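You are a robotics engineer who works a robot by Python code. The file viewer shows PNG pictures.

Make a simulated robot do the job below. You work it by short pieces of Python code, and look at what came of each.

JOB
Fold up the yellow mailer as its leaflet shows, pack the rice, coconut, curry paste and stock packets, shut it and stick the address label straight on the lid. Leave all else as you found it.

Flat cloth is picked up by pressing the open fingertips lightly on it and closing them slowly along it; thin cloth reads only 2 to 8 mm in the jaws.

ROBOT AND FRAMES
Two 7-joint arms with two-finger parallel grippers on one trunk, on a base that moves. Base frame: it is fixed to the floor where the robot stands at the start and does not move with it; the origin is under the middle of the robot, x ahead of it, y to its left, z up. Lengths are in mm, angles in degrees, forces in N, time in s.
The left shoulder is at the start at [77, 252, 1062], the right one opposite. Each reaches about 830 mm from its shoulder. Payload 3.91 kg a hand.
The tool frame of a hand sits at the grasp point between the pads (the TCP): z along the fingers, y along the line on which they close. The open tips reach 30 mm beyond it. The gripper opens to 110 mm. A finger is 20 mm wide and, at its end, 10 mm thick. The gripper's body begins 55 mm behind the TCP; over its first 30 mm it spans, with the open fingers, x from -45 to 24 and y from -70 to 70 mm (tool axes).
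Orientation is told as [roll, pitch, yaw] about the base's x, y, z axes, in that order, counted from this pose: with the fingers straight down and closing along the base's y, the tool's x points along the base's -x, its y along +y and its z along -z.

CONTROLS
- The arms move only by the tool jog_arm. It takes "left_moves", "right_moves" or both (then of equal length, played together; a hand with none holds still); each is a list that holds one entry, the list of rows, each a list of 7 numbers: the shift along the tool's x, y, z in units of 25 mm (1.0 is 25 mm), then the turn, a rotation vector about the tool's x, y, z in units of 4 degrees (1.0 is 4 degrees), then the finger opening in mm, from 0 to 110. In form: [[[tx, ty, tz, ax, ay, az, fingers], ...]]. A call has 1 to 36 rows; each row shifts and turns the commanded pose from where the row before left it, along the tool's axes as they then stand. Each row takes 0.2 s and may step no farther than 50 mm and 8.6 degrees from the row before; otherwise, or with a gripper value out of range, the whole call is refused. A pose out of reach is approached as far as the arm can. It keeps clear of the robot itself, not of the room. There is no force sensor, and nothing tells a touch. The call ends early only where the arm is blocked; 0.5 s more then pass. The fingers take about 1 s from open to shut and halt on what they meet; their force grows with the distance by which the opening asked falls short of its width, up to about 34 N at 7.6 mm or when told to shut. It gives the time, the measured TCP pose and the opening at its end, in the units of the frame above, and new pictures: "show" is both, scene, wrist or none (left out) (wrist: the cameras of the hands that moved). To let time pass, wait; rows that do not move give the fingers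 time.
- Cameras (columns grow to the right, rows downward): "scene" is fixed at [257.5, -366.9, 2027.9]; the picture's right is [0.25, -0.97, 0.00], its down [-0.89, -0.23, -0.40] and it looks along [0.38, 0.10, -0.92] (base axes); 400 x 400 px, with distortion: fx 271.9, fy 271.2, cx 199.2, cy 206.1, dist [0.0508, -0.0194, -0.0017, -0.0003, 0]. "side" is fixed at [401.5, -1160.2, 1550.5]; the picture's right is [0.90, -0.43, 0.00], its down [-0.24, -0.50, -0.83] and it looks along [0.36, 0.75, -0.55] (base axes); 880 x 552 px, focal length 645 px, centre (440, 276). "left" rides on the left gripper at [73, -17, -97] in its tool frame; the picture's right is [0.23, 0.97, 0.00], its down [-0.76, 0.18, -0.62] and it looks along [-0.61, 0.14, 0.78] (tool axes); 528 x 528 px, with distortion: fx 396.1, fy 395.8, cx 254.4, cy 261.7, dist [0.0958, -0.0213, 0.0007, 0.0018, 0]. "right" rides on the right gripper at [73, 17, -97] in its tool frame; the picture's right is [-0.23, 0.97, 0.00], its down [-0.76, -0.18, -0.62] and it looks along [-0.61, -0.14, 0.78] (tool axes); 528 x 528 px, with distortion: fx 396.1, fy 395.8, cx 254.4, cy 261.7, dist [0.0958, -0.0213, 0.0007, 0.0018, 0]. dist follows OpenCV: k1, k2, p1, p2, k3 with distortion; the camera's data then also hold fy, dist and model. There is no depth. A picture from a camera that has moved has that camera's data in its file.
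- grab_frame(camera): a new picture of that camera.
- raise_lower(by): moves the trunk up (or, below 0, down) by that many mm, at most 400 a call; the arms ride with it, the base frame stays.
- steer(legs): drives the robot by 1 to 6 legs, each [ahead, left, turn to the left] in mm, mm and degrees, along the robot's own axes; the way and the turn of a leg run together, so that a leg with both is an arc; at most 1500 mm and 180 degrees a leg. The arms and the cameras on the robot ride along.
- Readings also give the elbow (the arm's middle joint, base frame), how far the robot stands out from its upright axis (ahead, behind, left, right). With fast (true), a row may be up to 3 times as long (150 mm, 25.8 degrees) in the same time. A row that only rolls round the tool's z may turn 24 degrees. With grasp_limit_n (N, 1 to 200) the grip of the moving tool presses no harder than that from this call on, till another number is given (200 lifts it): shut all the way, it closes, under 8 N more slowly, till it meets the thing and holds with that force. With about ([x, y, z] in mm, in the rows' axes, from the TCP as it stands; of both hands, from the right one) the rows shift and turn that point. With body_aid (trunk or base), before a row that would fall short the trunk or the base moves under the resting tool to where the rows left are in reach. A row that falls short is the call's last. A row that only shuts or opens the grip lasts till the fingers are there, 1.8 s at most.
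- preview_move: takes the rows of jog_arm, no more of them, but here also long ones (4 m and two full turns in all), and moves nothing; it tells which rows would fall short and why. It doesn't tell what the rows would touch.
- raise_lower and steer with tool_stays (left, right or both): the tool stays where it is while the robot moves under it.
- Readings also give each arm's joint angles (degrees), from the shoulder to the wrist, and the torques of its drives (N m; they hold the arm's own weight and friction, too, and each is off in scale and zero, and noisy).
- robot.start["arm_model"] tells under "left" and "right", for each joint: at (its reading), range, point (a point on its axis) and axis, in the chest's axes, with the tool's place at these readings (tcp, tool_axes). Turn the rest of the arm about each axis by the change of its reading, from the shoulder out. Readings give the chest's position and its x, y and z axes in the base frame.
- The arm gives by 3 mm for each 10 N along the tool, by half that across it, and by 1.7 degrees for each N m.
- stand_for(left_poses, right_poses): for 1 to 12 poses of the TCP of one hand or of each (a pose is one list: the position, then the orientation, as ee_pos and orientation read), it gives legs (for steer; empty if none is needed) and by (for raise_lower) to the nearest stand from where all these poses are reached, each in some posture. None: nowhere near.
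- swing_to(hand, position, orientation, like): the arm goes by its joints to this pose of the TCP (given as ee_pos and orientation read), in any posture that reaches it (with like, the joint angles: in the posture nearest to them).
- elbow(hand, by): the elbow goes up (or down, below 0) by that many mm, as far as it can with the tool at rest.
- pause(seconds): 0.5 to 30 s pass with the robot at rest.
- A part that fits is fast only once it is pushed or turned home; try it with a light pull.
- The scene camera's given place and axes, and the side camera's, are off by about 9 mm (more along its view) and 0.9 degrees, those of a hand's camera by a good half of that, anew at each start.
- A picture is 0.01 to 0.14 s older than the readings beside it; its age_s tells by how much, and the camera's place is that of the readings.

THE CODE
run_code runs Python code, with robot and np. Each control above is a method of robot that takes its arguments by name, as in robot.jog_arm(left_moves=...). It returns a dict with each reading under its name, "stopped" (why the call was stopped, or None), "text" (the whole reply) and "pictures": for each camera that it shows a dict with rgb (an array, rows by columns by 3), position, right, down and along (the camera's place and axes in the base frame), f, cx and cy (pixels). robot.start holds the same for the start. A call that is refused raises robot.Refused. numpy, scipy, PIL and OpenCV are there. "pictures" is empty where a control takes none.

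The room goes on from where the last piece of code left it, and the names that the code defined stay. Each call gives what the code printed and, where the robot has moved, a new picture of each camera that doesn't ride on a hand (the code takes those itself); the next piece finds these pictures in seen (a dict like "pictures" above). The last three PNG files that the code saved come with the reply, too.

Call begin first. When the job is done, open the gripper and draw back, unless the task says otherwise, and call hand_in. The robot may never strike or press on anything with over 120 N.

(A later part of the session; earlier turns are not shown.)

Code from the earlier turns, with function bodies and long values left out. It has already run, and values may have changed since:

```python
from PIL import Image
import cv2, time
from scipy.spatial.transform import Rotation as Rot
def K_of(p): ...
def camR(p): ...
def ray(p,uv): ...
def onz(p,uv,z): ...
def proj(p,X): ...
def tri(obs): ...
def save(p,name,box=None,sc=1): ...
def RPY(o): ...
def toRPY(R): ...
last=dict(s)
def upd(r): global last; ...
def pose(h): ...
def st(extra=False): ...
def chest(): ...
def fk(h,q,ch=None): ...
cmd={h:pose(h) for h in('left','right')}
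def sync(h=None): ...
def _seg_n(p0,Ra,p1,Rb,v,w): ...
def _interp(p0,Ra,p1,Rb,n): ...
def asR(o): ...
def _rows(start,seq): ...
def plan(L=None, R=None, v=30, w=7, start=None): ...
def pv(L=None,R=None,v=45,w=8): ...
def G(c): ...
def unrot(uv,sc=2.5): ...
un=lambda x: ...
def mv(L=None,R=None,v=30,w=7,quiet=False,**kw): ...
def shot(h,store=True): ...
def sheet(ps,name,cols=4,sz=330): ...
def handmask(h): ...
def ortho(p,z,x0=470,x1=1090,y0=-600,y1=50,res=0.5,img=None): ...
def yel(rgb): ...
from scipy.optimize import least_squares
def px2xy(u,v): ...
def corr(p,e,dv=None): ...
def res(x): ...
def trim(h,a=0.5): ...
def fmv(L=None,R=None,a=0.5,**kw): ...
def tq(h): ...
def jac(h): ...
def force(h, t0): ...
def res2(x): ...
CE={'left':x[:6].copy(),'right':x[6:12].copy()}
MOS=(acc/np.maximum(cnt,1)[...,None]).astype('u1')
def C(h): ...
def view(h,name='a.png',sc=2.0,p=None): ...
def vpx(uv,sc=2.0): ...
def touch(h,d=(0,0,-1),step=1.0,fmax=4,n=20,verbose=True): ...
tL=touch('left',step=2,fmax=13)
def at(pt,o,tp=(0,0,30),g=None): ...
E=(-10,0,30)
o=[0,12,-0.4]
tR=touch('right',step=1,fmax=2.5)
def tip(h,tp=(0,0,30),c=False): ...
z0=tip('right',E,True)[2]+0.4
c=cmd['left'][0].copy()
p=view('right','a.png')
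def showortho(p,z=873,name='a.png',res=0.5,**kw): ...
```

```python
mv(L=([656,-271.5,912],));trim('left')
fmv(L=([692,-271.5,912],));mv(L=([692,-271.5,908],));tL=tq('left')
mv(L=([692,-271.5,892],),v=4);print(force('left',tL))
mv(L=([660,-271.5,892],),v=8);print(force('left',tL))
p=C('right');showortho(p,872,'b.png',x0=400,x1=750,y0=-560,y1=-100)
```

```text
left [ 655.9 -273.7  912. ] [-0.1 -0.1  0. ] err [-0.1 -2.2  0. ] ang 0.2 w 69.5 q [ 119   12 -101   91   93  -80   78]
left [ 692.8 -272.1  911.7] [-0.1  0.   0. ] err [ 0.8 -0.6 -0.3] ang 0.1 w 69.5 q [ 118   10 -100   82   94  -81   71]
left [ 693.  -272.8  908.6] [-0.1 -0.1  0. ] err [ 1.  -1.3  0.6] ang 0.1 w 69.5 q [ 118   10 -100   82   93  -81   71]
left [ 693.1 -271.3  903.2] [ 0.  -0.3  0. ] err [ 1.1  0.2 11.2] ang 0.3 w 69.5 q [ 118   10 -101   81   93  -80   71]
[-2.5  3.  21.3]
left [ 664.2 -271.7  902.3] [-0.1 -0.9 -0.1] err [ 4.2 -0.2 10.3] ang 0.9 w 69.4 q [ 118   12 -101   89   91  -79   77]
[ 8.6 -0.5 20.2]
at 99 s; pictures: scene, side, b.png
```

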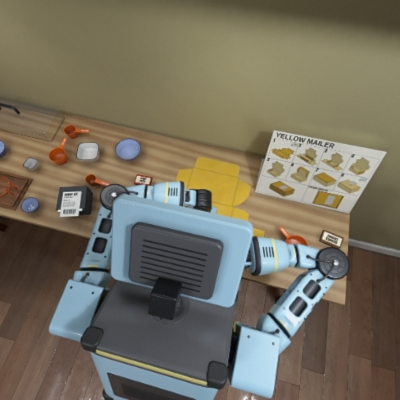

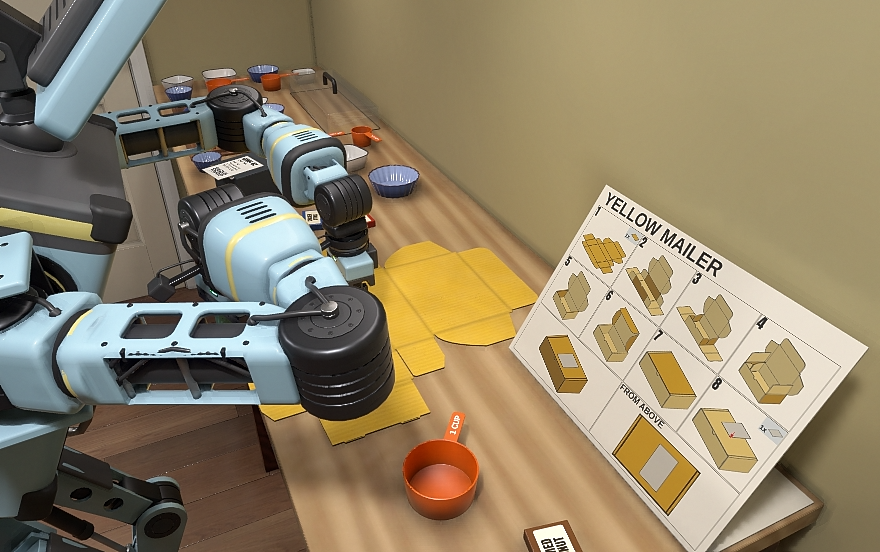

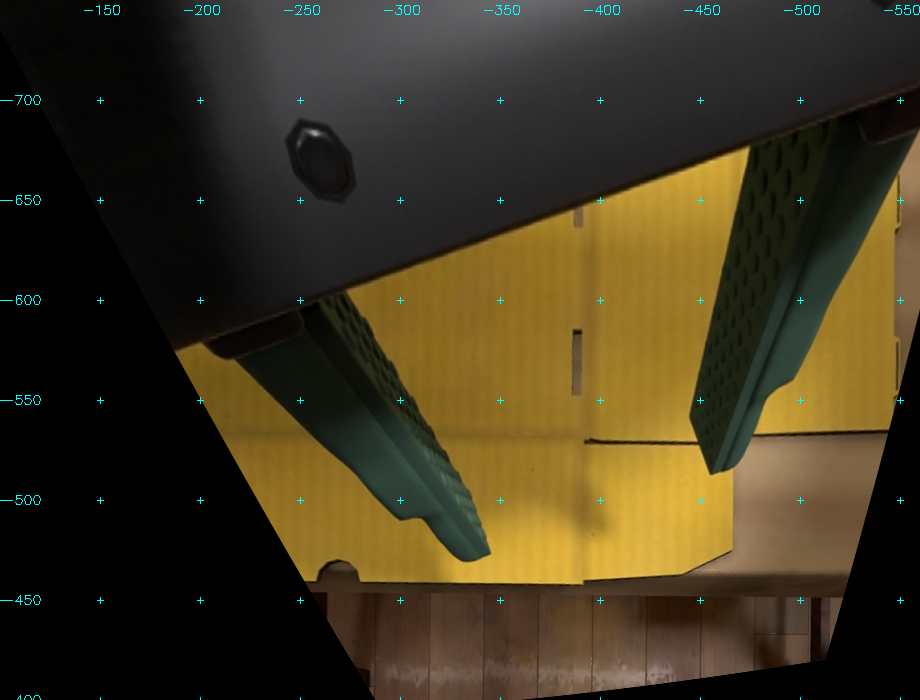

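```python
mv(L=([648,-271.5,892],),v=6);print(force('left',tL))
mv(L=([651,-271.5,912],));trim('left')
p=C('right');showortho(p,872,'b.png',x0=400,x1=750,y0=-560,y1=-100)
M=cv2.getRotationMatrix2D((644,850),0.43,1);Mr=cv2.warpAffine(MOS,M,(1300,1240))
half=Mr[60:1200,40:660].copy();half=cv2.resize(half,None,fx=2,fy=2,interpolation=cv2.INTER_CUBIC)
for U in range(-150,400,10):
    v=int((850-U*2-60)*2);cv2.line(half,(1215,v),(1240,v),(255,0,0),1)
    if U%50==0: cv2.putText(half,str(U),(1170,v+5),0,.6,(255,0,0),2)
Yl=(yel(Mr)>0.5).astype('u1')
cs,_=cv2.findContours(Yl,cv2.RETR_EXTERNAL,cv2.CHAIN_APPROX_NONE);c=max(cs,key=cv2.contourArea)
ap=cv2.approxPolyDP(c,2.0,True).reshape(-1,2)
print([((850-int(b))/2,(644-int(a))/2) for a,b in ap])
g=cv2.cvtColor(Mr,cv2.COLOR_RGB2GRAY).astype(float)
from scipy.signal import find_peaks
from scipy.ndimage import gaussian_filter1d as gf
def mins(a,off):
    d=gf(a,12)-gf(a,1.2);i,_=find_peaks(d,height=2.0);return [((off-int(k))/2,round(d[k],1)) for k in i]
print('along u',mins(g[:,450:600].mean(1),850))
print('side',mins(g[810:890].mean(0),644));print('front ear',mins(g[1030:1100].mean(0),644));print('back ear',mins(g[590:670].mean(0),644));print('dust',mins(g[310:400].mean(0),644))
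```

```text
left [ 652.8 -271.1  902.5] [-0.1 -0.6  0. ] err [ 4.8  0.4 10.5] ang 0.6 w 69.2 q [ 118   13 -101   92   91  -79   79]
[ 9.7 -1.2 21.2]
left [ 650.3 -270.2  910.7] [-0.1 -0.1 -0.1] err [-0.7  1.3 -1.3] ang 0.1 w 69.5 q [ 120   13 -101   92   93  -79   79]
[(373.0, 95.5), (368.5, 101.5), (359.0, 107.0), (347.5, 109.0), (311.0, 108.0), (307.5, 112.5), (302.0, 114.5), (280.0, 173.5), (276.5, 176.5), (230.0, 177.5), (217.0, 175.5), (197.0, 165.0), (174.5, 148.5), (160.5, 133.0), (155.0, 121.0), (153.0, 119.5), (150.0, 124.0), (147.5, 168.5), (135.0, 194.0), (132.5, 195.5), (89.0, 196.0), (81.5, 193.0), (80.5, 196.5), (76.5, 198.5), (72.5, 274.5), (55.0, 277.5), (28.5, 277.5), (23.5, 275.0), (-25.5, 275.5), (-29.5, 278.0), (-55.5, 278.0), (-59.5, 275.5), (-73.0, 275.0), (-74.5, 271.0), (-77.5, 199.0), (-81.0, 197.0), (-82.5, 192.5), (-87.5, 196.0), (-134.5, 195.5), (-147.0, 172.0), (-150.5, 126.0), (-153.0, 120.0), (-153.5, 14.0), (-152.5, 11.5), (-151.0, 12.0), (-143.5, 7.0), (-142.5, -1.0), (-145.5, -6.5), (-152.5, -10.0), (-153.5, -12.0), (-153.5, -62.5), (-148.0, -63.5), (-149.0, -92.0), (-153.0, -98.0), (-153.0, -118.5), (-150.5, -120.5), (-148.0, -168.5), (-136.5, -192.5), (-131.5, -195.0), (-89.0, -194.5), (-82.5, -191.0), (-82.0, -195.5), (-78.0, -198.0), (-75.0, -272.0), (-72.5, -273.5), (-59.5, -273.5), (-56.0, -276.0), (-30.0, -276.0), (-26.5, -274.0), (8.5, -273.5), (24.0, -274.0), (29.0, -276.5), (53.0, -276.5), (60.5, -274.0), (70.0, -274.5), (72.5, -272.5), (75.5, -198.0), (79.5, -196.0), (81.0, -191.0), (88.0, -194.5), (115.5, -195.0), (132.0, -194.5), (135.0, -192.5), (146.5, -168.5), (149.5, -124.0), (152.5, -118.5), (154.5, -119.5), (160.0, -132.5), (174.0, -148.0), (193.0, -162.0), (217.0, -175.5), (255.0, -177.0), (256.0, -178.5), (277.5, -178.0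), (284.5, -163.5), (298.5, -116.5), (300.5, -114.0), (306.0, -112.5), (309.0, -108.5), (348.5, -108.5), (360.0, -107.0), (367.5, -102.5), (373.0, -95.5), (375.5, -78.0), (375.5, 86.0)]
along u [(397.5, np.float64(7.6)), (378.0, np.float64(7.1)), (307.0, np.float64(9.5)), (152.0, np.float64(10.2)), (79.0, np.float64(10.9)), (-79.5, np.float64(10.2)), (-153.0, np.float64(29.0))]
side [(277.0, np.float64(11.0)), (246.0, np.float64(2.1)), (223.0, np.float64(2.4)), (203.5, np.float64(6.8)), (196.5, np.float64(7.8)), (173.5, np.float64(2.1)), (166.0, np.float64(2.6)), (158.0, np.float64(2.1)), (143.0, np.float64(2.2)), (123.5, np.float64(8.5)), (42.0, np.float64(2.1)), (-123.0, np.float64(9.0)), (-195.0, np.float64(8.0)), (-202.0, np.float64(7.1)), (-221.5, np.float64(2.1)), (-275.0, np.float64(13.7))]
front ear [(197.5, np.float64(19.3)), (176.5, np.float64(2.1)), (161.5, np.float64(2.2)), (153.5, np.float64(2.3)), (146.0, np.float64(2.0)), (120.5, np.float64(10.8)), (98.0, np.float64(2.4)), (90.5, np.float64(2.2)), (52.0, np.float64(2.0)), (-119.5, np.float64(9.4)), (-160.0, np.float64(2.3)), (-195.5, np.float64(11.7)), (-224.5, np.float64(2.1))]
back ear [(316.5, np.float64(16.1)), (290.5, np.float64(17.5)), (284.5, np.float64(24.6)), (197.0, np.float64(17.6)), (170.5, np.float64(2.3)), (120.0, np.float64(10.2)), (-3.5, np.float64(2.3)), (-42.0, np.float64(2.0)), (-119.0, np.float64(10.2)), (-196.0, np.float64(21.0))]
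dust [(311.0, np.float64(7.1)), (254.5, np.float64(3.7)), (252.0, np.float64(5.5)), (243.5, np.float64(3.0)), (235.0, np.float64(2.8)), (225.5, np.float64(2.3)), (217.5, np.float64(2.7)), (209.5, np.float64(2.9)), (200.0, np.float64(2.6)), (192.0, np.float64(4.5)), (178.0, np.float64(17.3)), (112.0, np.float64(10.8)), (89.5, np.float64(2.1)), (81.5, np.float64(2.3)), (-111.5, np.float64(8.9)), (-139.5, np.float64(2.0)), (-179.0, np.float64(9.9)), (-190.5, np.float64(17.3)), (-193.5, np.float64(16.7)), (-198.0, np.float64(23.7)), (-210.5, np.float64(11.1)), (-230.0, np.float64(10.2)), (-233.0, np.float64(11.0)), (-239.0, np.float64(3.8)), (-300.0, np.float64(17.7))]
at 100 s; pictures: scene, side, b.png
```

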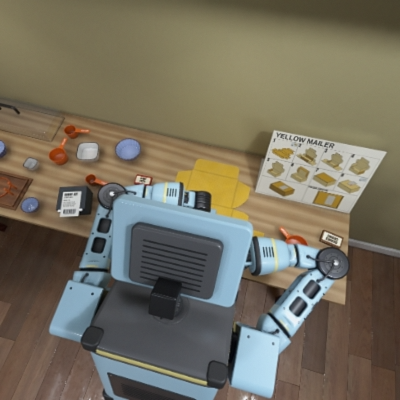

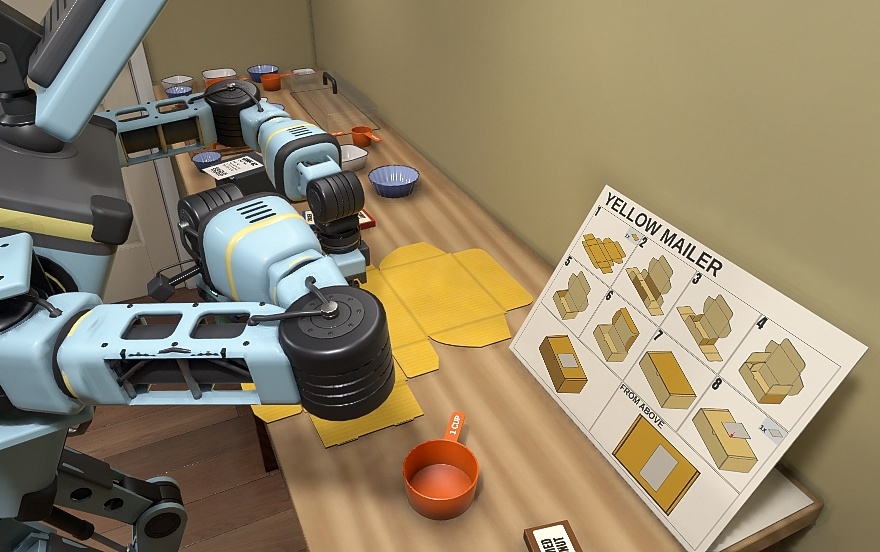

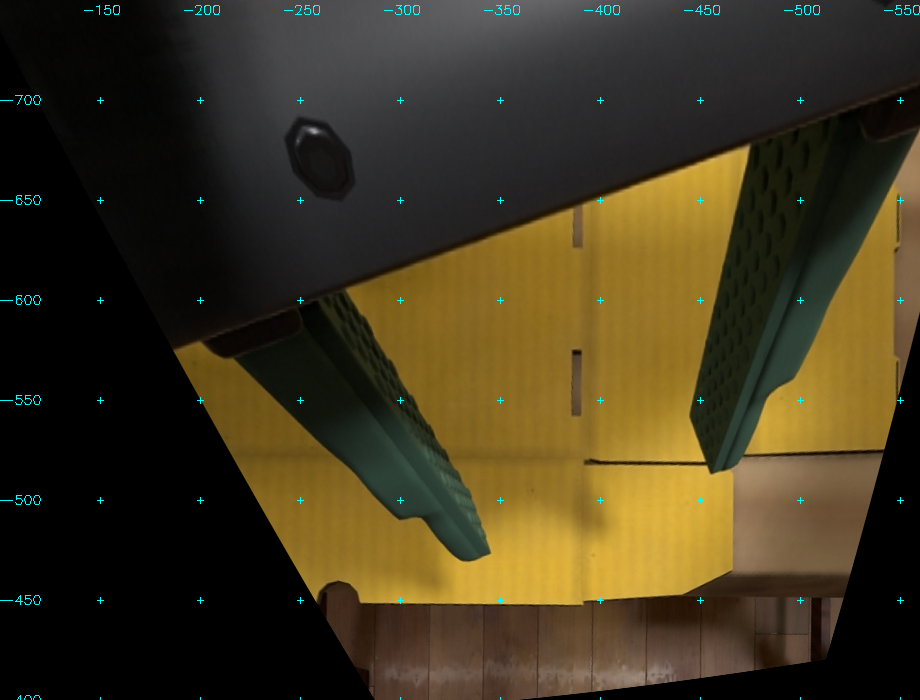

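```python
ZT=870.4; TH=2.0
PAN={}
def addp(n,par,hp,hd,poly): PAN[n]=dict(par=par,hp=None if hp is None else np.array([*hp,0.]),hd=None if hd is None else np.array([*hd,0.]),poly=np.array([[*q,0.] for q in poly]))
addp('base',None,None,None,[(-79.3,-123.2),(79.3,-123.2),(79.3,123.2),(-79.3,123.2)])
# hd: axis for which a positive turn is a valley fold
addp('F','base',(-79.3,0),(0,1),[(-79.3,120),(-153.3,120),(-153.3,11.5),(-146,8),(-143,0),(-146,-8),(-153.3,-11.5),(-153.3,-120),(-79.3,-120)])
addp('B','base',(79.3,0),(0,-1),[(79.3,-120),(152.3,-120),(152.3,120),(79.3,120)])
addp('lid','B',(152.3,0),(0,-1),[(152.3,-112),(307,-112),(307,112),(152.3,112)])
addp('T','lid',(307,0),(0,-1),[(307,-108.3),(356,-108.3),(368,-102.5),(374,-93),(375,-85),(375,85),(374,93),(368,102.5),(356,108.3),(307,108.3)])
for sname,g in(('L',1),('R',-1)):
    addp('eF'+sname,'F',(0,120*g),(g,0),[(-82,120*g),(-82,191*g),(-86,195*g),(-135,195*g),(-147.5,170*g),(-151,120*g)])
    addp('eB'+sname,'B',(0,120*g),(g,0),[(81.5,120*g),(81.5,191*g),(85.5,195*g),(134.5,195*g),(147,169*g),(150,120*g)])
    addp('O'+sname,'base',(0,123.2*g),(g,0),[(-79,123.2*g),(-81,128*g),(-81,196*g),(80,196*g),(80,128*g),(79,123.2*g)])
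    addp('S'+sname,'O'+sname,(0,196*g),(g,0),[(-77.5,196*g),(-77.5,202.7*g),(76.5,202.7*g),(76.5,196*g)])
    addp('I'+sname,'S'+sname,(0,202.7*g),(g,0),[(-77.5,202.7*g),(-73.5,274.3*g),(72.5,274.3*g),(76.5,202.7*g)])
    addp('D'+sname,'lid',(0,112*g),(g,0),[(154.5,112*g),(155,121*g),(160.3,132.7*g),(174.3,148.3*g),(195,163.5*g),(219,176.3*g),(277.5,176.3*g),(301,114*g),(301,112*g)])
SLOTS=[np.array([[u0,g*114,0],[u1,g*114,0],[u1,g*119,0],[u0,g*119,0]]) for g in(1,-1) for u0,u1 in((-58.3,-25.8),(25.8,58.3))]
S=dict(x=601.3,y=-270.,yaw=-0.6,z=0.,rx=0.,ry=0.,**{n:0. for n in PAN if n!='base'})
def frames(S):
    Fm={}
    for n,pn in PAN.items():
        if pn['par'] is None:
            Fm[n]=(Rot.from_euler('xyz',[S['rx'],S['ry'],S['yaw']],degrees=True).as_matrix(),np.array([S['x'],S['y'],ZT+TH/2+S['z']]))
        else:
            Rp,tp=Fm[pn['par']];Ri=Rot.from_rotvec(pn['hd']*np.radians(S[n])).as_matrix()
            Fm[n]=(Rp@Ri,tp+Rp@(pn['hp']-Ri@pn['hp']))
    return Fm
def W(n,pts,S_=None):
    Rm,t=frames(S_ or S)[n];pts=np.array(pts,float)
    if pts.shape[-1]==2: pts=np.concatenate([pts,np.zeros(pts.shape[:-1]+(1,))],-1)
    return pts@Rm.T+t
def samples(step=4):
    out=[]
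    for n,pn in list(PAN.items())+[('base',dict(poly=q,slot=1)) for q in SLOTS]:
        q=pn['poly']
        for a,b in zip(q,np.roll(q,-1,0)):
            L=np.linalg.norm(b-a);m=max(1,int(L/step))
            for k in range(m): out.append((n,a+(b-a)*(k+.5)/m,(b-a)/L,'slot' in pn))
    return out
SMP=samples()
SN=np.array([s_[0] for s_ in SMP]);SP=np.array([s_[1] for s_ in SMP]);SD=np.array([s_[2] for s_ in SMP])
def smpW(S):
    Fm=frames(S);X=np.zeros_like(SP);Dd=np.zeros_like(SP)
    for n,(Rm,t) in Fm.items():
        k=SN==n;X[k]=SP[k]@Rm.T+t;Dd[k]=SD[k]@Rm.T
    return X,Dd,Fm
from matplotlib.path import Path as MP
```

```text
Traceback (most recent call last):
  File "code24", line 48, in <module>
    from matplotlib.path import Path as MP
ModuleNotFoundError: No module named 'matplotlib'
at 100 s; pictures: none, as the robot has not moved
```

```python
def inpoly(pts,poly):
    x,y=pts[:,0][:,None],pts[:,1][:,None];a=poly[:,:2];b=np.roll(a,-1,0)
    c=((a[:,1]>y)!=(b[:,1]>y))&(x<(b[:,0]-a[:,0])*(y-a[:,1])/(b[:,1]-a[:,1]+1e-12)+a[:,0])
    return c.sum(1)%2==1
def gripmask(p):
    h=p.get('hand');H_,W_=p['rgb'].shape[:2]
    m=np.full((H_,W_),255,np.uint8)
    if h not in('left','right'): return m
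    cv2.fillPoly(m,[np.int32([(0,320),(527,402),(527,527),(0,527)] if h=='left' else [(0,388),(527,311),(527,527),(0,527)])],0)
    f=p['rgb'].astype(int);gr=((f[...,1]>f[...,0]+4)&(f[...,1]<150)).astype('u1')
    gr=cv2.dilate(cv2.morphologyEx(gr,cv2.MORPH_OPEN,np.ones((3,3),'u1')),np.ones((9,9),'u1'))
    m[gr>0]=0;return m
def visible(p,X,Fm):
    o=np.array(p['position']);vis=np.ones(len(X),bool);Dv=X-o;Ln=np.linalg.norm(Dv,axis=1)
    for n,(Rm,t) in Fm.items():
        nn=Rm[:,2];den=Dv@nn;k=((t-o)@nn)/np.where(abs(den)<1e-9,1e-9,den)
        hit=(k>0)&((1-k)*Ln>4)&(abs((X-t)@nn)>1.0)
        Q=(o+Dv*k[:,None]-t)@Rm
        vis&=~(hit&inpoly(Q,PAN[n]['poly']))
    Xc=Dv@camR(p).T
    vis&=(Xc[:,2]>10)&((Xc[:,0]**2+Xc[:,1]**2)<1.2*Xc[:,2]**2)
    uv=proj(p,X);H_,W_=p['rgb'].shape[:2]
    vis&=(uv[:,0]>2)&(uv[:,0]<W_-3)&(uv[:,1]>2)&(uv[:,1]<H_-3)
    if 'mask' not in p: p['mask']=gripmask(p)
    ii=np.where(vis)[0];vis[ii]=p['mask'][uv[ii,1].astype(int),uv[ii,0].astype(int)]>0
    return vis,uv
def ov(p,name='a.png',sc=2.0,S_=None,draw=True,box=None):
    X,Dd,Fm=smpW(S_ or S);vis,uv=visible(p,X,Fm)
    H_,W_=p['rgb'].shape[:2]
    im=cv2.resize(p['rgb'],(int(W_*sc),int(H_*sc)),interpolation=cv2.INTER_CUBIC)
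    if draw:
        for u in uv[vis]: cv2.circle(im,(int(round(((u[0]+.5)*sc-.5)*8)),int(round(((u[1]+.5)*sc-.5)*8))),10,(0,60,255),-1,cv2.LINE_AA,3)
    if p.get('hand') in('left','right'): im=im[::-1,::-1][int(110*sc):]
    im=Image.fromarray(im)
    if box: im=im.crop([int(b*sc) for b in box])
    if name: im.save(name)
    return im
from scipy.ndimage import map_coordinates
def efit(ps,free,rads=(8,5,3,2),only=None,apply=True,prior=None):
    S1=dict(S)
    for rad in rads:
        X,Dd,Fm=smpW(S1);items=[]
        for p in ps:
            if 'lab' not in p:
                f=cv2.GaussianBlur(p['rgb'].astype('f4'),(0,0),0.8);p['lab']=np.log(f+12)
            vis,uv=visible(p,X,Fm)
            if only: vis&=np.isin(SN,only)
            ii=np.where(vis)[0]
            if not len(ii): continue
            tt=proj(p,X[ii]+Dd[ii])-uv[ii];tt/=np.linalg.norm(tt,axis=1)[:,None]+1e-9;nn=np.c_[-tt[:,1],tt[:,0]]
            ks=np.arange(-rad-1,rad+1.01,0.5);pr=0
            for sft in(-1.5,0,1.5):
                Q=uv[ii][:,None,:]+nn[:,None,:]*ks[None,:,None]+tt[:,None,:]*sft
                pr=pr+np.stack([map_coordinates(p['lab'][...,c],[Q[...,1],Q[...,0]],order=1,mode='nearest') for c in range(3)],-1)/3
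            gd=np.linalg.norm(pr[:,4:]-pr[:,:-4],axis=2);kk=ks[2:-2]
            j=(gd*np.exp(-.5*(kk/(rad*1.2))**2)).argmax(1);gm=gd[np.arange(len(j)),j];ok=(gm>0.13)&(abs(kk[j])<rad)
            items.append((p,ii[ok],(uv[ii]+nn*kk[j][:,None])[ok],nn[ok]))
        def rs(x):
            S2=dict(S1);S2.update(zip(free,x));X2=smpW(S2)[0]
            return np.concatenate([((proj(p,X2[ii])-tg)*nn).sum(1) for p,ii,tg,nn in items if len(ii)]+[(x-np.array([S[k] for k in free]))*0.03])
        so=least_squares(rs,np.array([S1[k] for k in free],float),loss='soft_l1',f_scale=1.0)
        S1.update(zip(free,[float(a) for a in so.x]))
    print({k:round(S1[k],1) for k in free},'n',len(so.fun),'med %.2f'%np.median(abs(so.fun)))
    if apply: S.update(S1)
    return S1
def pfit(obs,free,apply=True):
    # obs: (picture,panel,(u,v),pixel in the raw picture)
    def rs(x):
        S2=dict(S);S2.update(zip(free,x))
        return np.concatenate([proj(p,W(n,q,S2))[0]-np.array(uv).ravel() for p,n,q,uv in obs]+[(x-np.array([S[k] for k in free]))*0.005])
    so=least_squares(rs,np.array([S[k] for k in free],float));print({k:round(float(a),1) for k,a in zip(free,so.x)},np.round(so.fun[:2*len(obs)],1))
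    if apply: S.update(zip(free,[float(a) for a in so.x]))
pl=C('left');efit([p,pl],['x','y','yaw']);ov(p,'a.png')
E=(-10,0,30)
def arcF(r,a,v=0): return W('base',[-79.3-r*np.cos(np.radians(a)),v,r*np.sin(np.radians(a))])
print(arcF(67,-12,-30))
pv(R=[at(arcF(90,-10,-35)+[0,0,60],[0,-30,0],E,0),at(arcF(80,-12,-35),[0,-30,0],E,0)]+[at(arcF(66,a,-35),[0,-30,0],E,0) for a in range(-12,125,15)])
```

```text
{'x': 602.4, 'y': -272.3, 'yaw': -0.6} n 211 med 0.43
[ 457.2 -300.8  857.5]
right hand would fall short: row 1, 2, 3, 4, 5, 6, 7 (row 1: joint 4 at its end (1 is at the shoulder); short by 12.0 mm and 4.0 degrees; another posture of the arm reaches the last pose; with body_aid the robot looks for a place from which the rows are in reach)
at 100 s; pictures: scene, side, a.png
```

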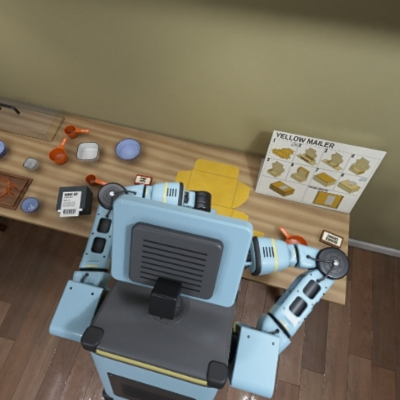

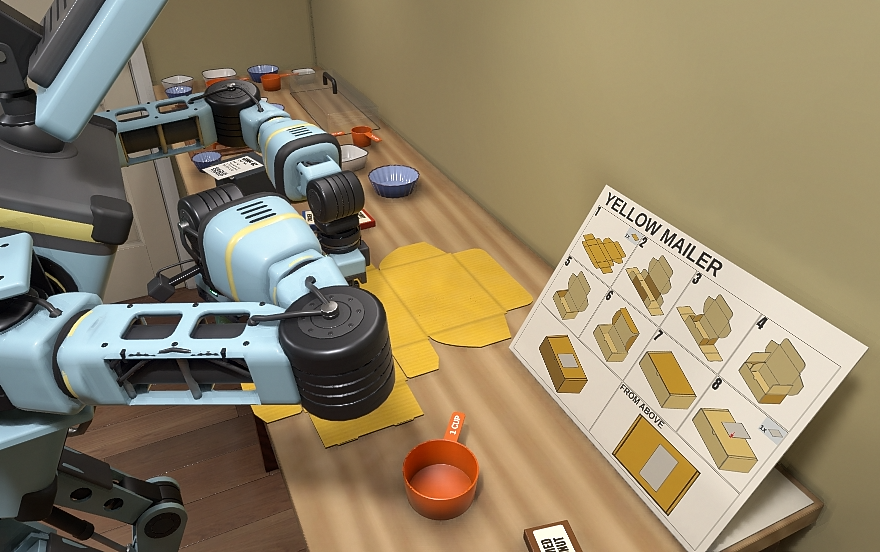

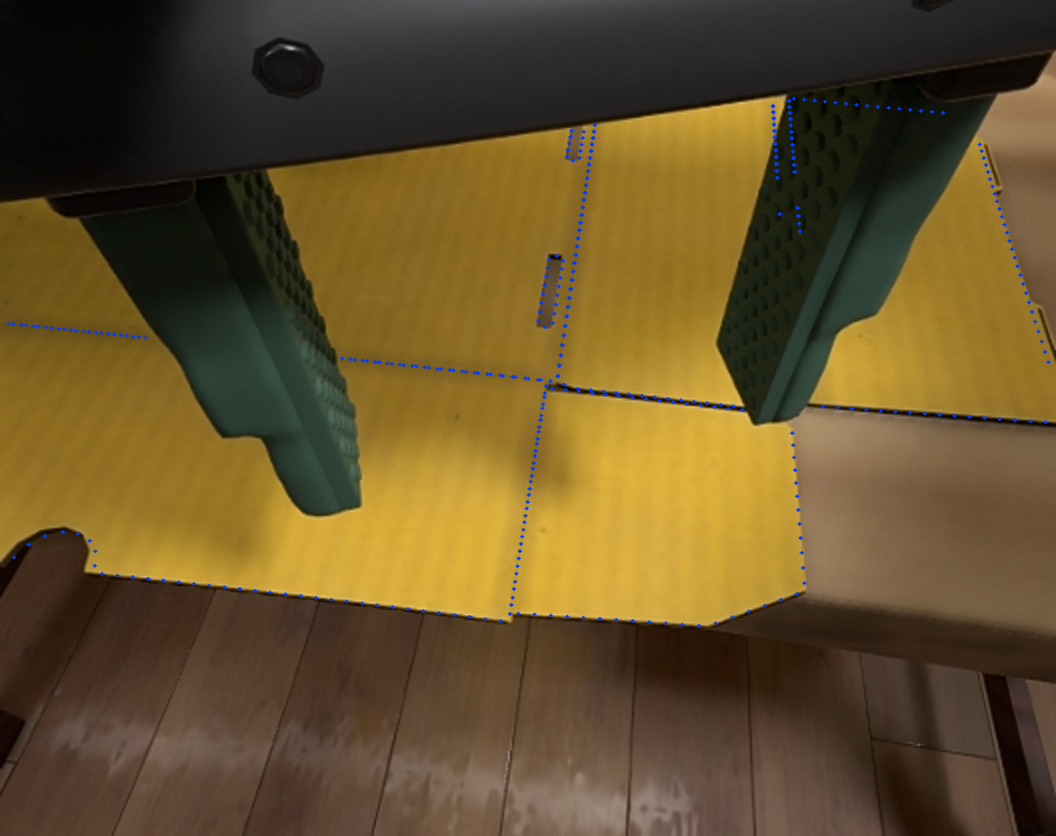

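```python
def C(h):
    p=robot.grab_frame(camera=h)['pictures'][h];p['hand']=h
    p=corr(p,CE[h]) if h in CE else p
    p['hands']={k:(*pose(k),last[k+'_gripper_width']) for k in('left','right')}
    p['q']={k:fk(k,last[k+'_joint angles'])[2] for k in('left','right')}
    return p
def boxpts(x0,x1,y0,y1,z0,z1): return np.array([[a,b,c] for a in(x0,x1) for b in(y0,y1) for c in(z0,z1)],float)
def handboxes(w,h):
    B=[]
    for g in(1,-1):
        B+=[boxpts(-10,10,g*w/2,g*(w/2+10),10,30),boxpts(-10,10,g*w/2,g*(w/2+15),-20,10),boxpts(-11,11,g*w/2,g*(w/2+20),-55,-20)]
    return B
_gm=gripmask
def gripmask(p):
    m=_gm(p) if p.get('hand') in('left','right') else np.full(p['rgb'].shape[:2],255,np.uint8)
    for k,(tp,Rm,w) in p.get('hands',{}).items():
        B=handboxes(w,k)
        if k!=p.get('hand'): B+=[boxpts(-45,24,-70,70,-85,-55),boxpts(-50,50,-50,50,-230,-85),boxpts(20,95,-35,35,-120,-80)]
        for b in B:
            X=b@Rm.T+tp;Xc=(X-p['position'])@camR(p).T
            if Xc[:,2].min()<8: continue
            n=Xc[:,:2]/Xc[:,2:];n=np.clip(n,-1.2,1.2)
            uv=cv2.projectPoints(np.c_[n,np.ones(8)],np.zeros(3),np.zeros(3),*K_of(p))[0].reshape(-1,2)
            hull=cv2.convexHull(np.int32(uv));cv2.fillConvexPoly(m,hull,0);cv2.polylines(m,[hull],True,0,7)
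        if p.get('hand') not in('left','right'):
            q=p['q'][k]
            for a,b in((q[1],q[3]),(q[3],q[5])):
                for t_ in np.linspace(0,1,10):
                    X=a+(b-a)*t_;dz=(X-p['position'])@np.array(p['along'])
                    if dz>50: cv2.circle(m,tuple(int(c) for c in proj(p,X)[0]),int(72*p['f']/dz),0,-1)
    return m
def drive(legs,**kw):
    r=upd(robot.steer(legs=legs,**kw));sync();print(r['stopped'],last['robot x, y, heading']);return r
fmv(L=([700,-272,960],),R=([520,-400,1000],[0,0,0],0))
drive([[-100,0,0]])
fmv(L=([664,-272,930],[0,0,0],90),R=at(arcF(90,-10,-45)+[0,0,70],[0,-20,0],E,0))
fmv(L=([664,-272,912],[0,0,0],90),R=at(arcF(90,-10,-45)+[0,0,60],[0,-30,0],E,0))
pv(R=[at(arcF(80,-12,-45),[0,-30,0],E,0)]+[at(arcF(66,a,-45),[0,-30,0],E,0) for a in range(-12,125,15)])
```

```text
left [ 700.3 -271.7  961.7] [-0.1 -0.1 -0.1] err [0.3 0.3 1.7] ang 0.0 w 69.5 q [123  10 -98  80  97 -85  69]
right [ 519.  -401.1  999.6] [-0.1  0.1 -0.1] err [-1.  -1.1 -0.4] ang 0.2 w 0.0 q [122  38 -86 132 -82  92 -86]
None [74.3, -275.0, 0.0]
left [ 662.4 -271.3  928.9] [-0.1  0.   0. ] err [-1.6  0.7 -1.1] ang 0.1 w 89.7 q [118   3 -98  60  95 -84  56]
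right [ 413.7 -315.2  950.2] [  0.3 -20.2  -0.4] err [-0.6  0.4 -0.3] ang 0.5 w 0.0 q [ 120   18  -96  135 -109   93  -63]
left [ 662.8 -270.2  911.8] [-0.1  0.  -0.1] err [-1.2  1.8 -0.2] ang 0.1 w 89.7 q [116   3 -98  58  94 -83  55]
right [ 411.  -315.3  936.9] [  0.1 -29.7   0.1] err [0.7 0.3 0.1] ang 0.3 w 0.0 q [ 120   14 -102  139 -120   97  -55]
every row is in reach
at 106 s; pictures: scene, side
```

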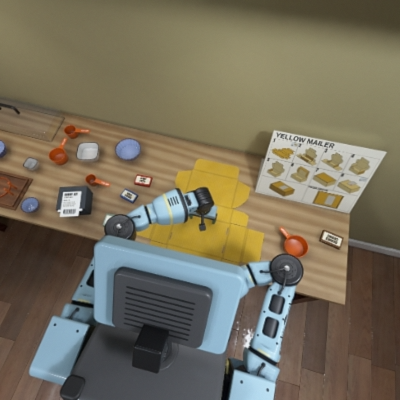

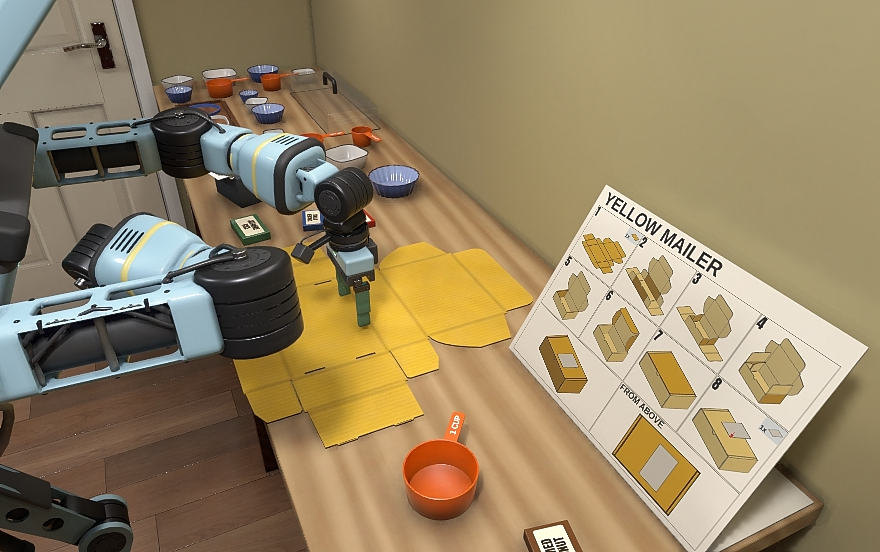

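```python
fmv(L=([655,-272,909],));tL=tq('left')
mv(L=([655,-272,892],),v=5);print(force('left',tL))
oF=[0,-30,0]
fmv(R=at(arcF(84,-11,-45),oF,E));tR=tq('right')
for a in(-12,0,10,20,30,40,50):
    mv(R=at(arcF(67,a,-45),oF,E),v=6,quiet=True);print(a,force('right',tR))
p=C('right');ov(p,'a.png',draw=False)
mv(R=at(arcF(100,45,-45),oF,E),v=5,quiet=True)
fmv(R=at(arcF(110,50,-70),[0,-10,0],E,60))
p=C('right');ov(p,'b.png',draw=False)
```

```text
left [ 655.7 -272.2  908.1] [-0.1 -0.1  0. ] err [ 0.7 -0.2 -0.9] ang 0.1 w 89.7 q [116   4 -98  62  94 -82  57]
left [ 654.1 -273.1  903.3] [ 0.  -0.3  0. ] err [-0.9 -1.1 11.3] ang 0.3 w 89.6 q [115   4 -98  61  93 -82  57]
[-1.2  3.3 20.8]
right [ 415.8 -316.   877. ] [ -0.6 -29.9   0.4] err [-0.7 -0.4  0.6] ang 0.5 w 0.0 q [ 114   13 -111  135 -131   94  -55]
-12 [-3.  -0.8 -0.1]
0 [-1.5  0.2 -2.4]
10 [-5.9 -2.   0.7]
20 [-6.  -0.4 -1.6]
30 [-8.  -2.1 -0.4]
40 [-6.2 -1.2 -1.8]
50 [-8.3 -2.   0.5]
right [ 436. -342.  983.] [  0.4 -10.    0.1] err [-0.5 -1.3 -0.5] ang 0.4 w 59.8 q [122  26 -91 129 -94  90 -77]
at 118 s; pictures: scene, side, a.png, b.png
```

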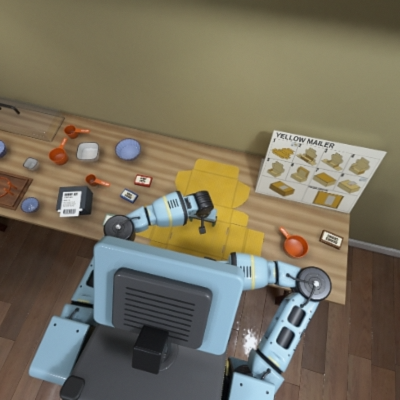

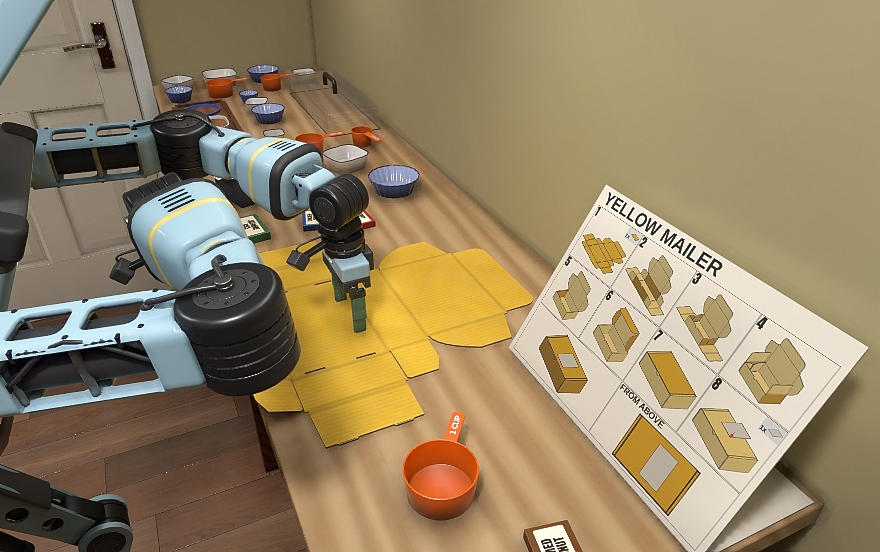

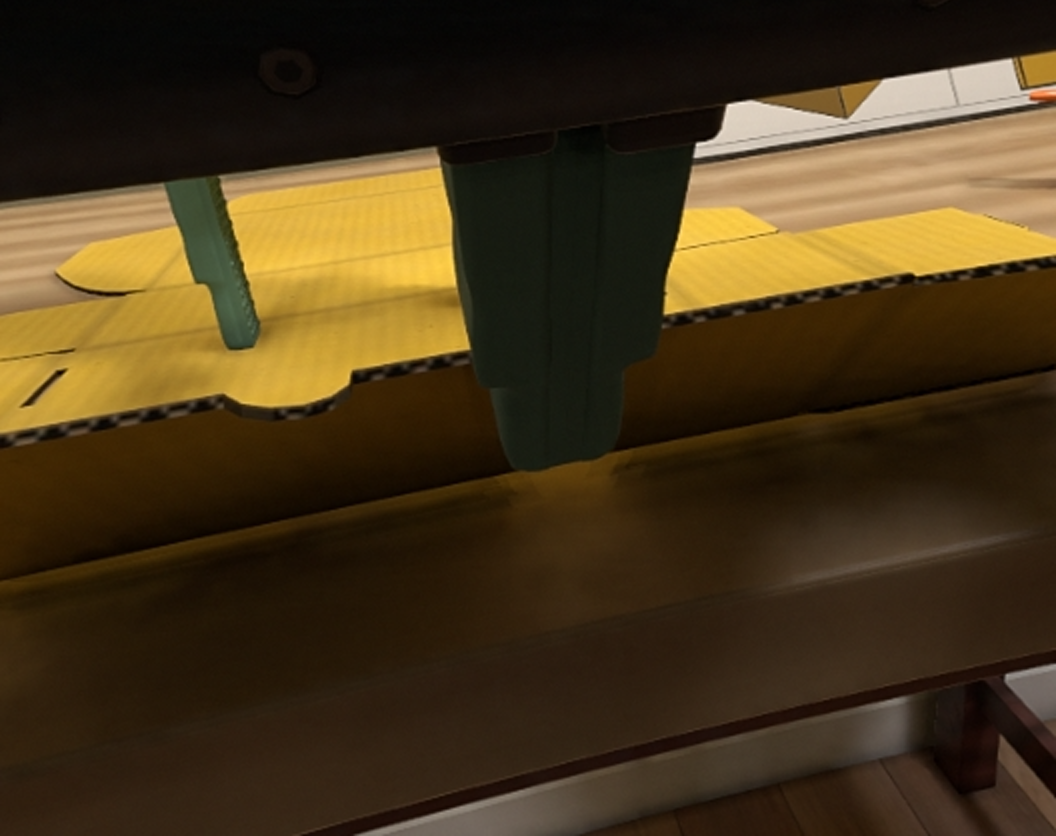

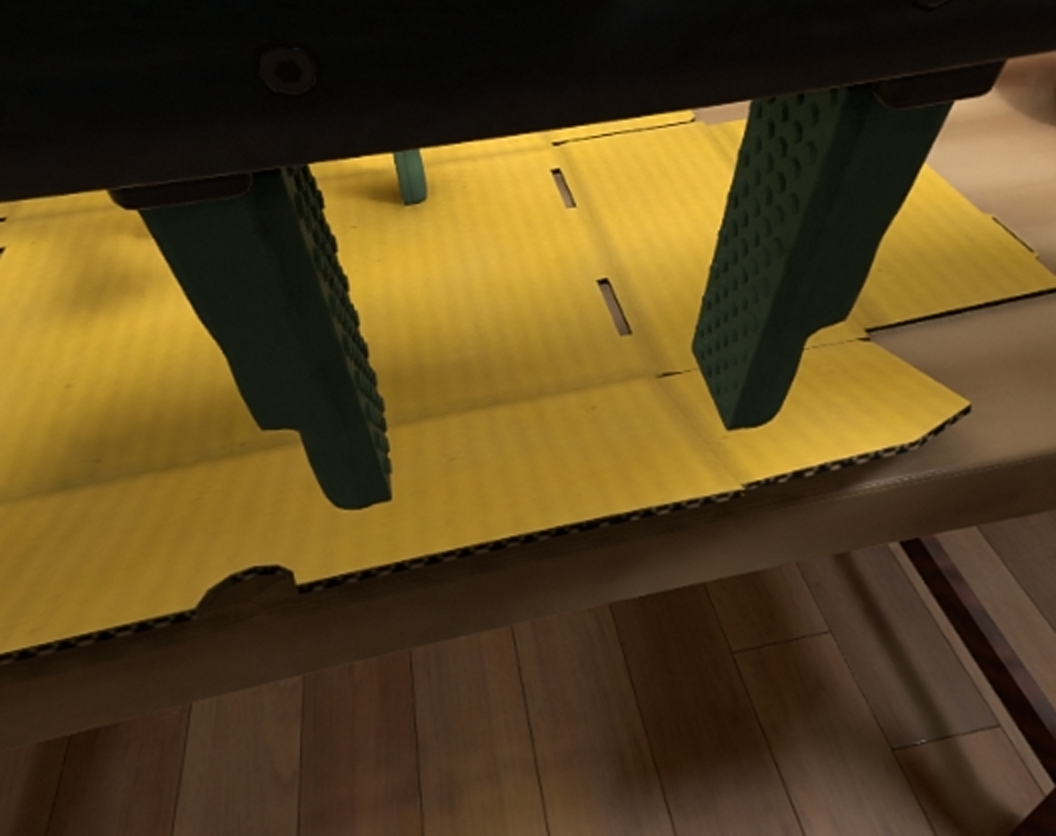

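```python
pfit([(p,'F',(-153.3,-11.5),vpx((297,588))),(p,'F',(-153.3,-120),vpx((742,490)))],['F'])
efit([p],['x','y','yaw','F'])
mv(R=at(arcF(100,30,-45),oF,E,0));robot.pause(seconds=0.5)
mv(R=at(arcF(85,10,-45),oF,E,0),v=8);tR=tq('right')
for a in(15,30,50,70,90,100,110):
    mv(R=at(arcF(66,a,-45),oF,E),v=6,quiet=True);print(a,force('right',tR))
p=C('right');ov(p,'a.png',draw=False)
mv(R=[at(arcF(68,a,-45),oF,E) for a in(100,85,70,55,40)],v=8,quiet=True)
fmv(R=at(arcF(130,55,-70),[0,-10,0],E,60))
p=C('right');ov(p,'b.png',draw=False)
```

```text
{'F': 20.4} [-4.3  1.8  0.6 -0.7]
{'x': 599.6, 'y': -271.7, 'yaw': -0.3, 'F': 22.7} n 285 med 0.43
right [ 409.5 -315.4  942.2] [ -0.4 -30.4   0.3] err [-0.3  0.5 -0.2] ang 0.5 w 0.0 q [ 122   14 -103  139 -119   96  -54]
right [ 412.4 -315.3  906.5] [ -0.4 -30.3   0.3] err [-0.3  0.6 -0.6] ang 0.5 w 0.0 q [ 119   13 -108  137 -126   94  -53]
15 [-1.6 -0.5 -0.1]
30 [-4.  -0.2 -3.2]
50 [-4.5  1.5 -3. ]
70 [-6.7  1.5 -4.8]
90 [-7.3  0.7 -2.8]
100 [-6.1 -0.2 -3.2]
110 [-7.5  0.4 -1.4]
right [ 429.9 -339.1 1005.9] [  0.  -10.    0.2] err [-0.5  1.8  0.2] ang 0.2 w 59.6 q [126  26 -90 129 -90  90 -77]
at 132 s; pictures: scene, side, a.png, b.png
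```

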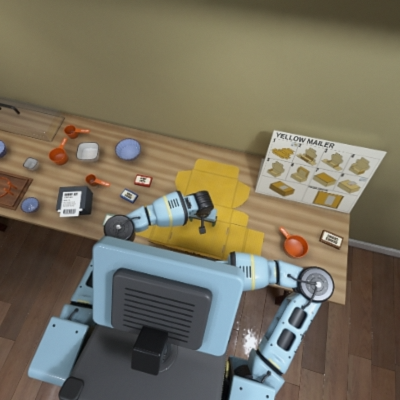

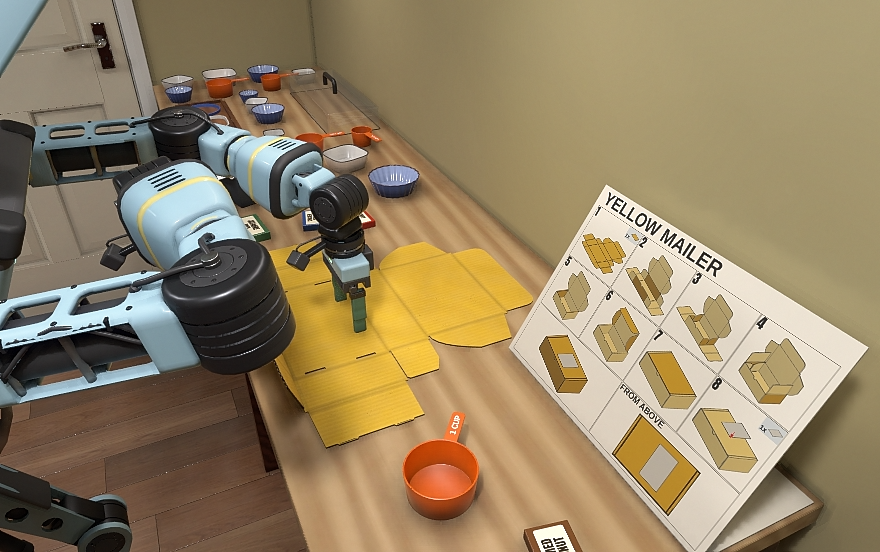

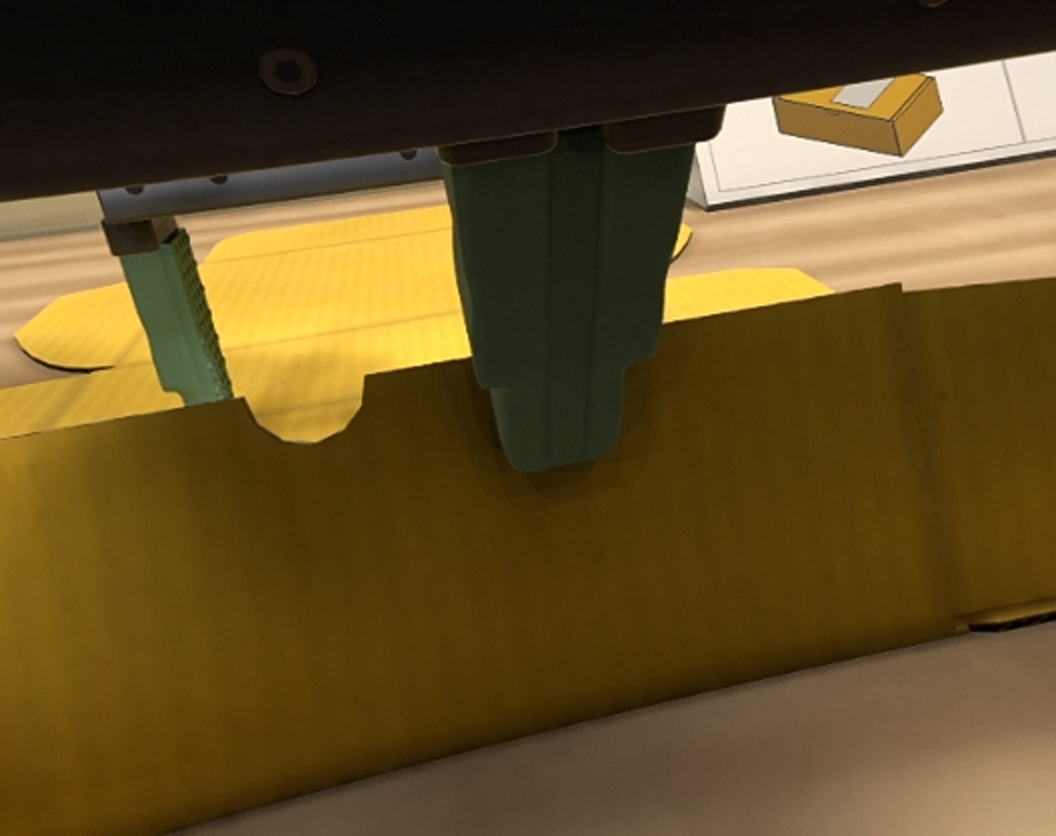

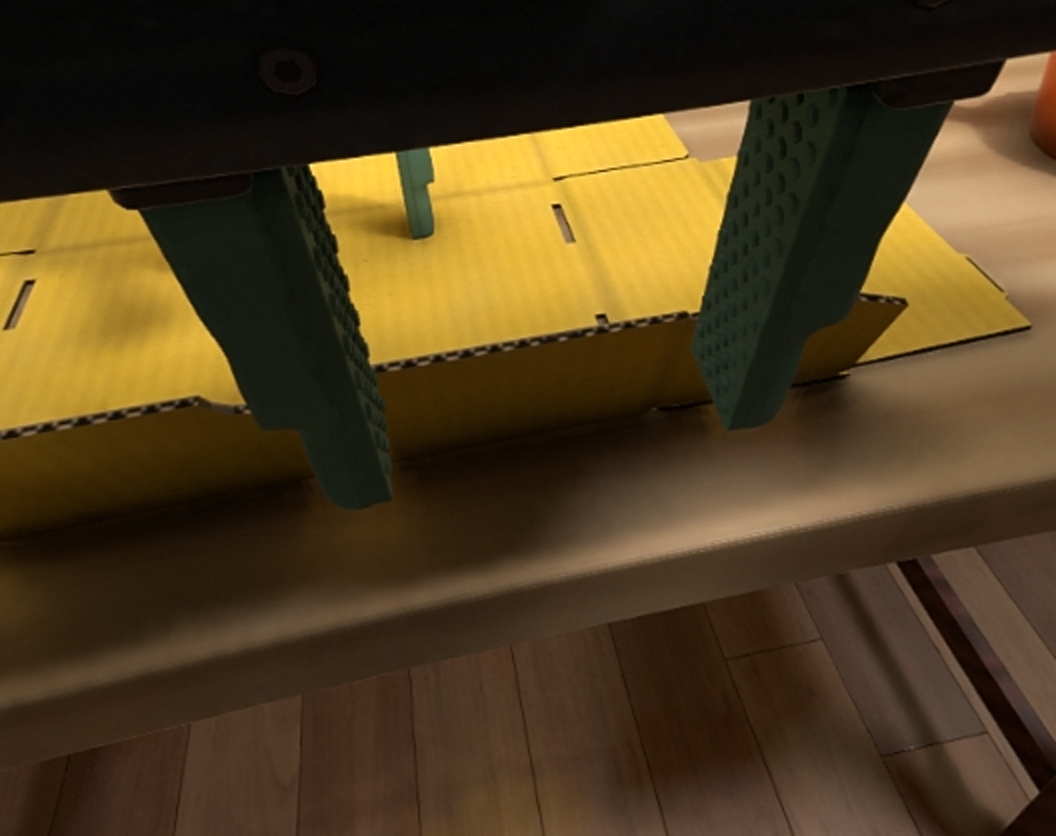

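```python
pfit([(p,'F',(-153.3,11.5),vpx((197,401))),(p,'eFR',(-135,-195),vpx((906,302)))],['F'])
efit([p],['x','y','yaw','F','eFR'])
upd(robot.pause(seconds=10))
p=C('right');efit([p],['x','y','yaw','F','eFR']);ov(p,'a.png')
```

```text
{'F': 69.0} [ 2.5 -0.6  1.6  0.2]
{'x': 600.8, 'y': -274.0, 'yaw': -0.3, 'F': 69.2, 'eFR': -1.2} n 332 med 0.49
{'x': 602.5, 'y': -272.0, 'yaw': -0.4, 'F': 69.2, 'eFR': -1.3} n 325 med 0.50
at 142 s; pictures: scene, side, a.png
```

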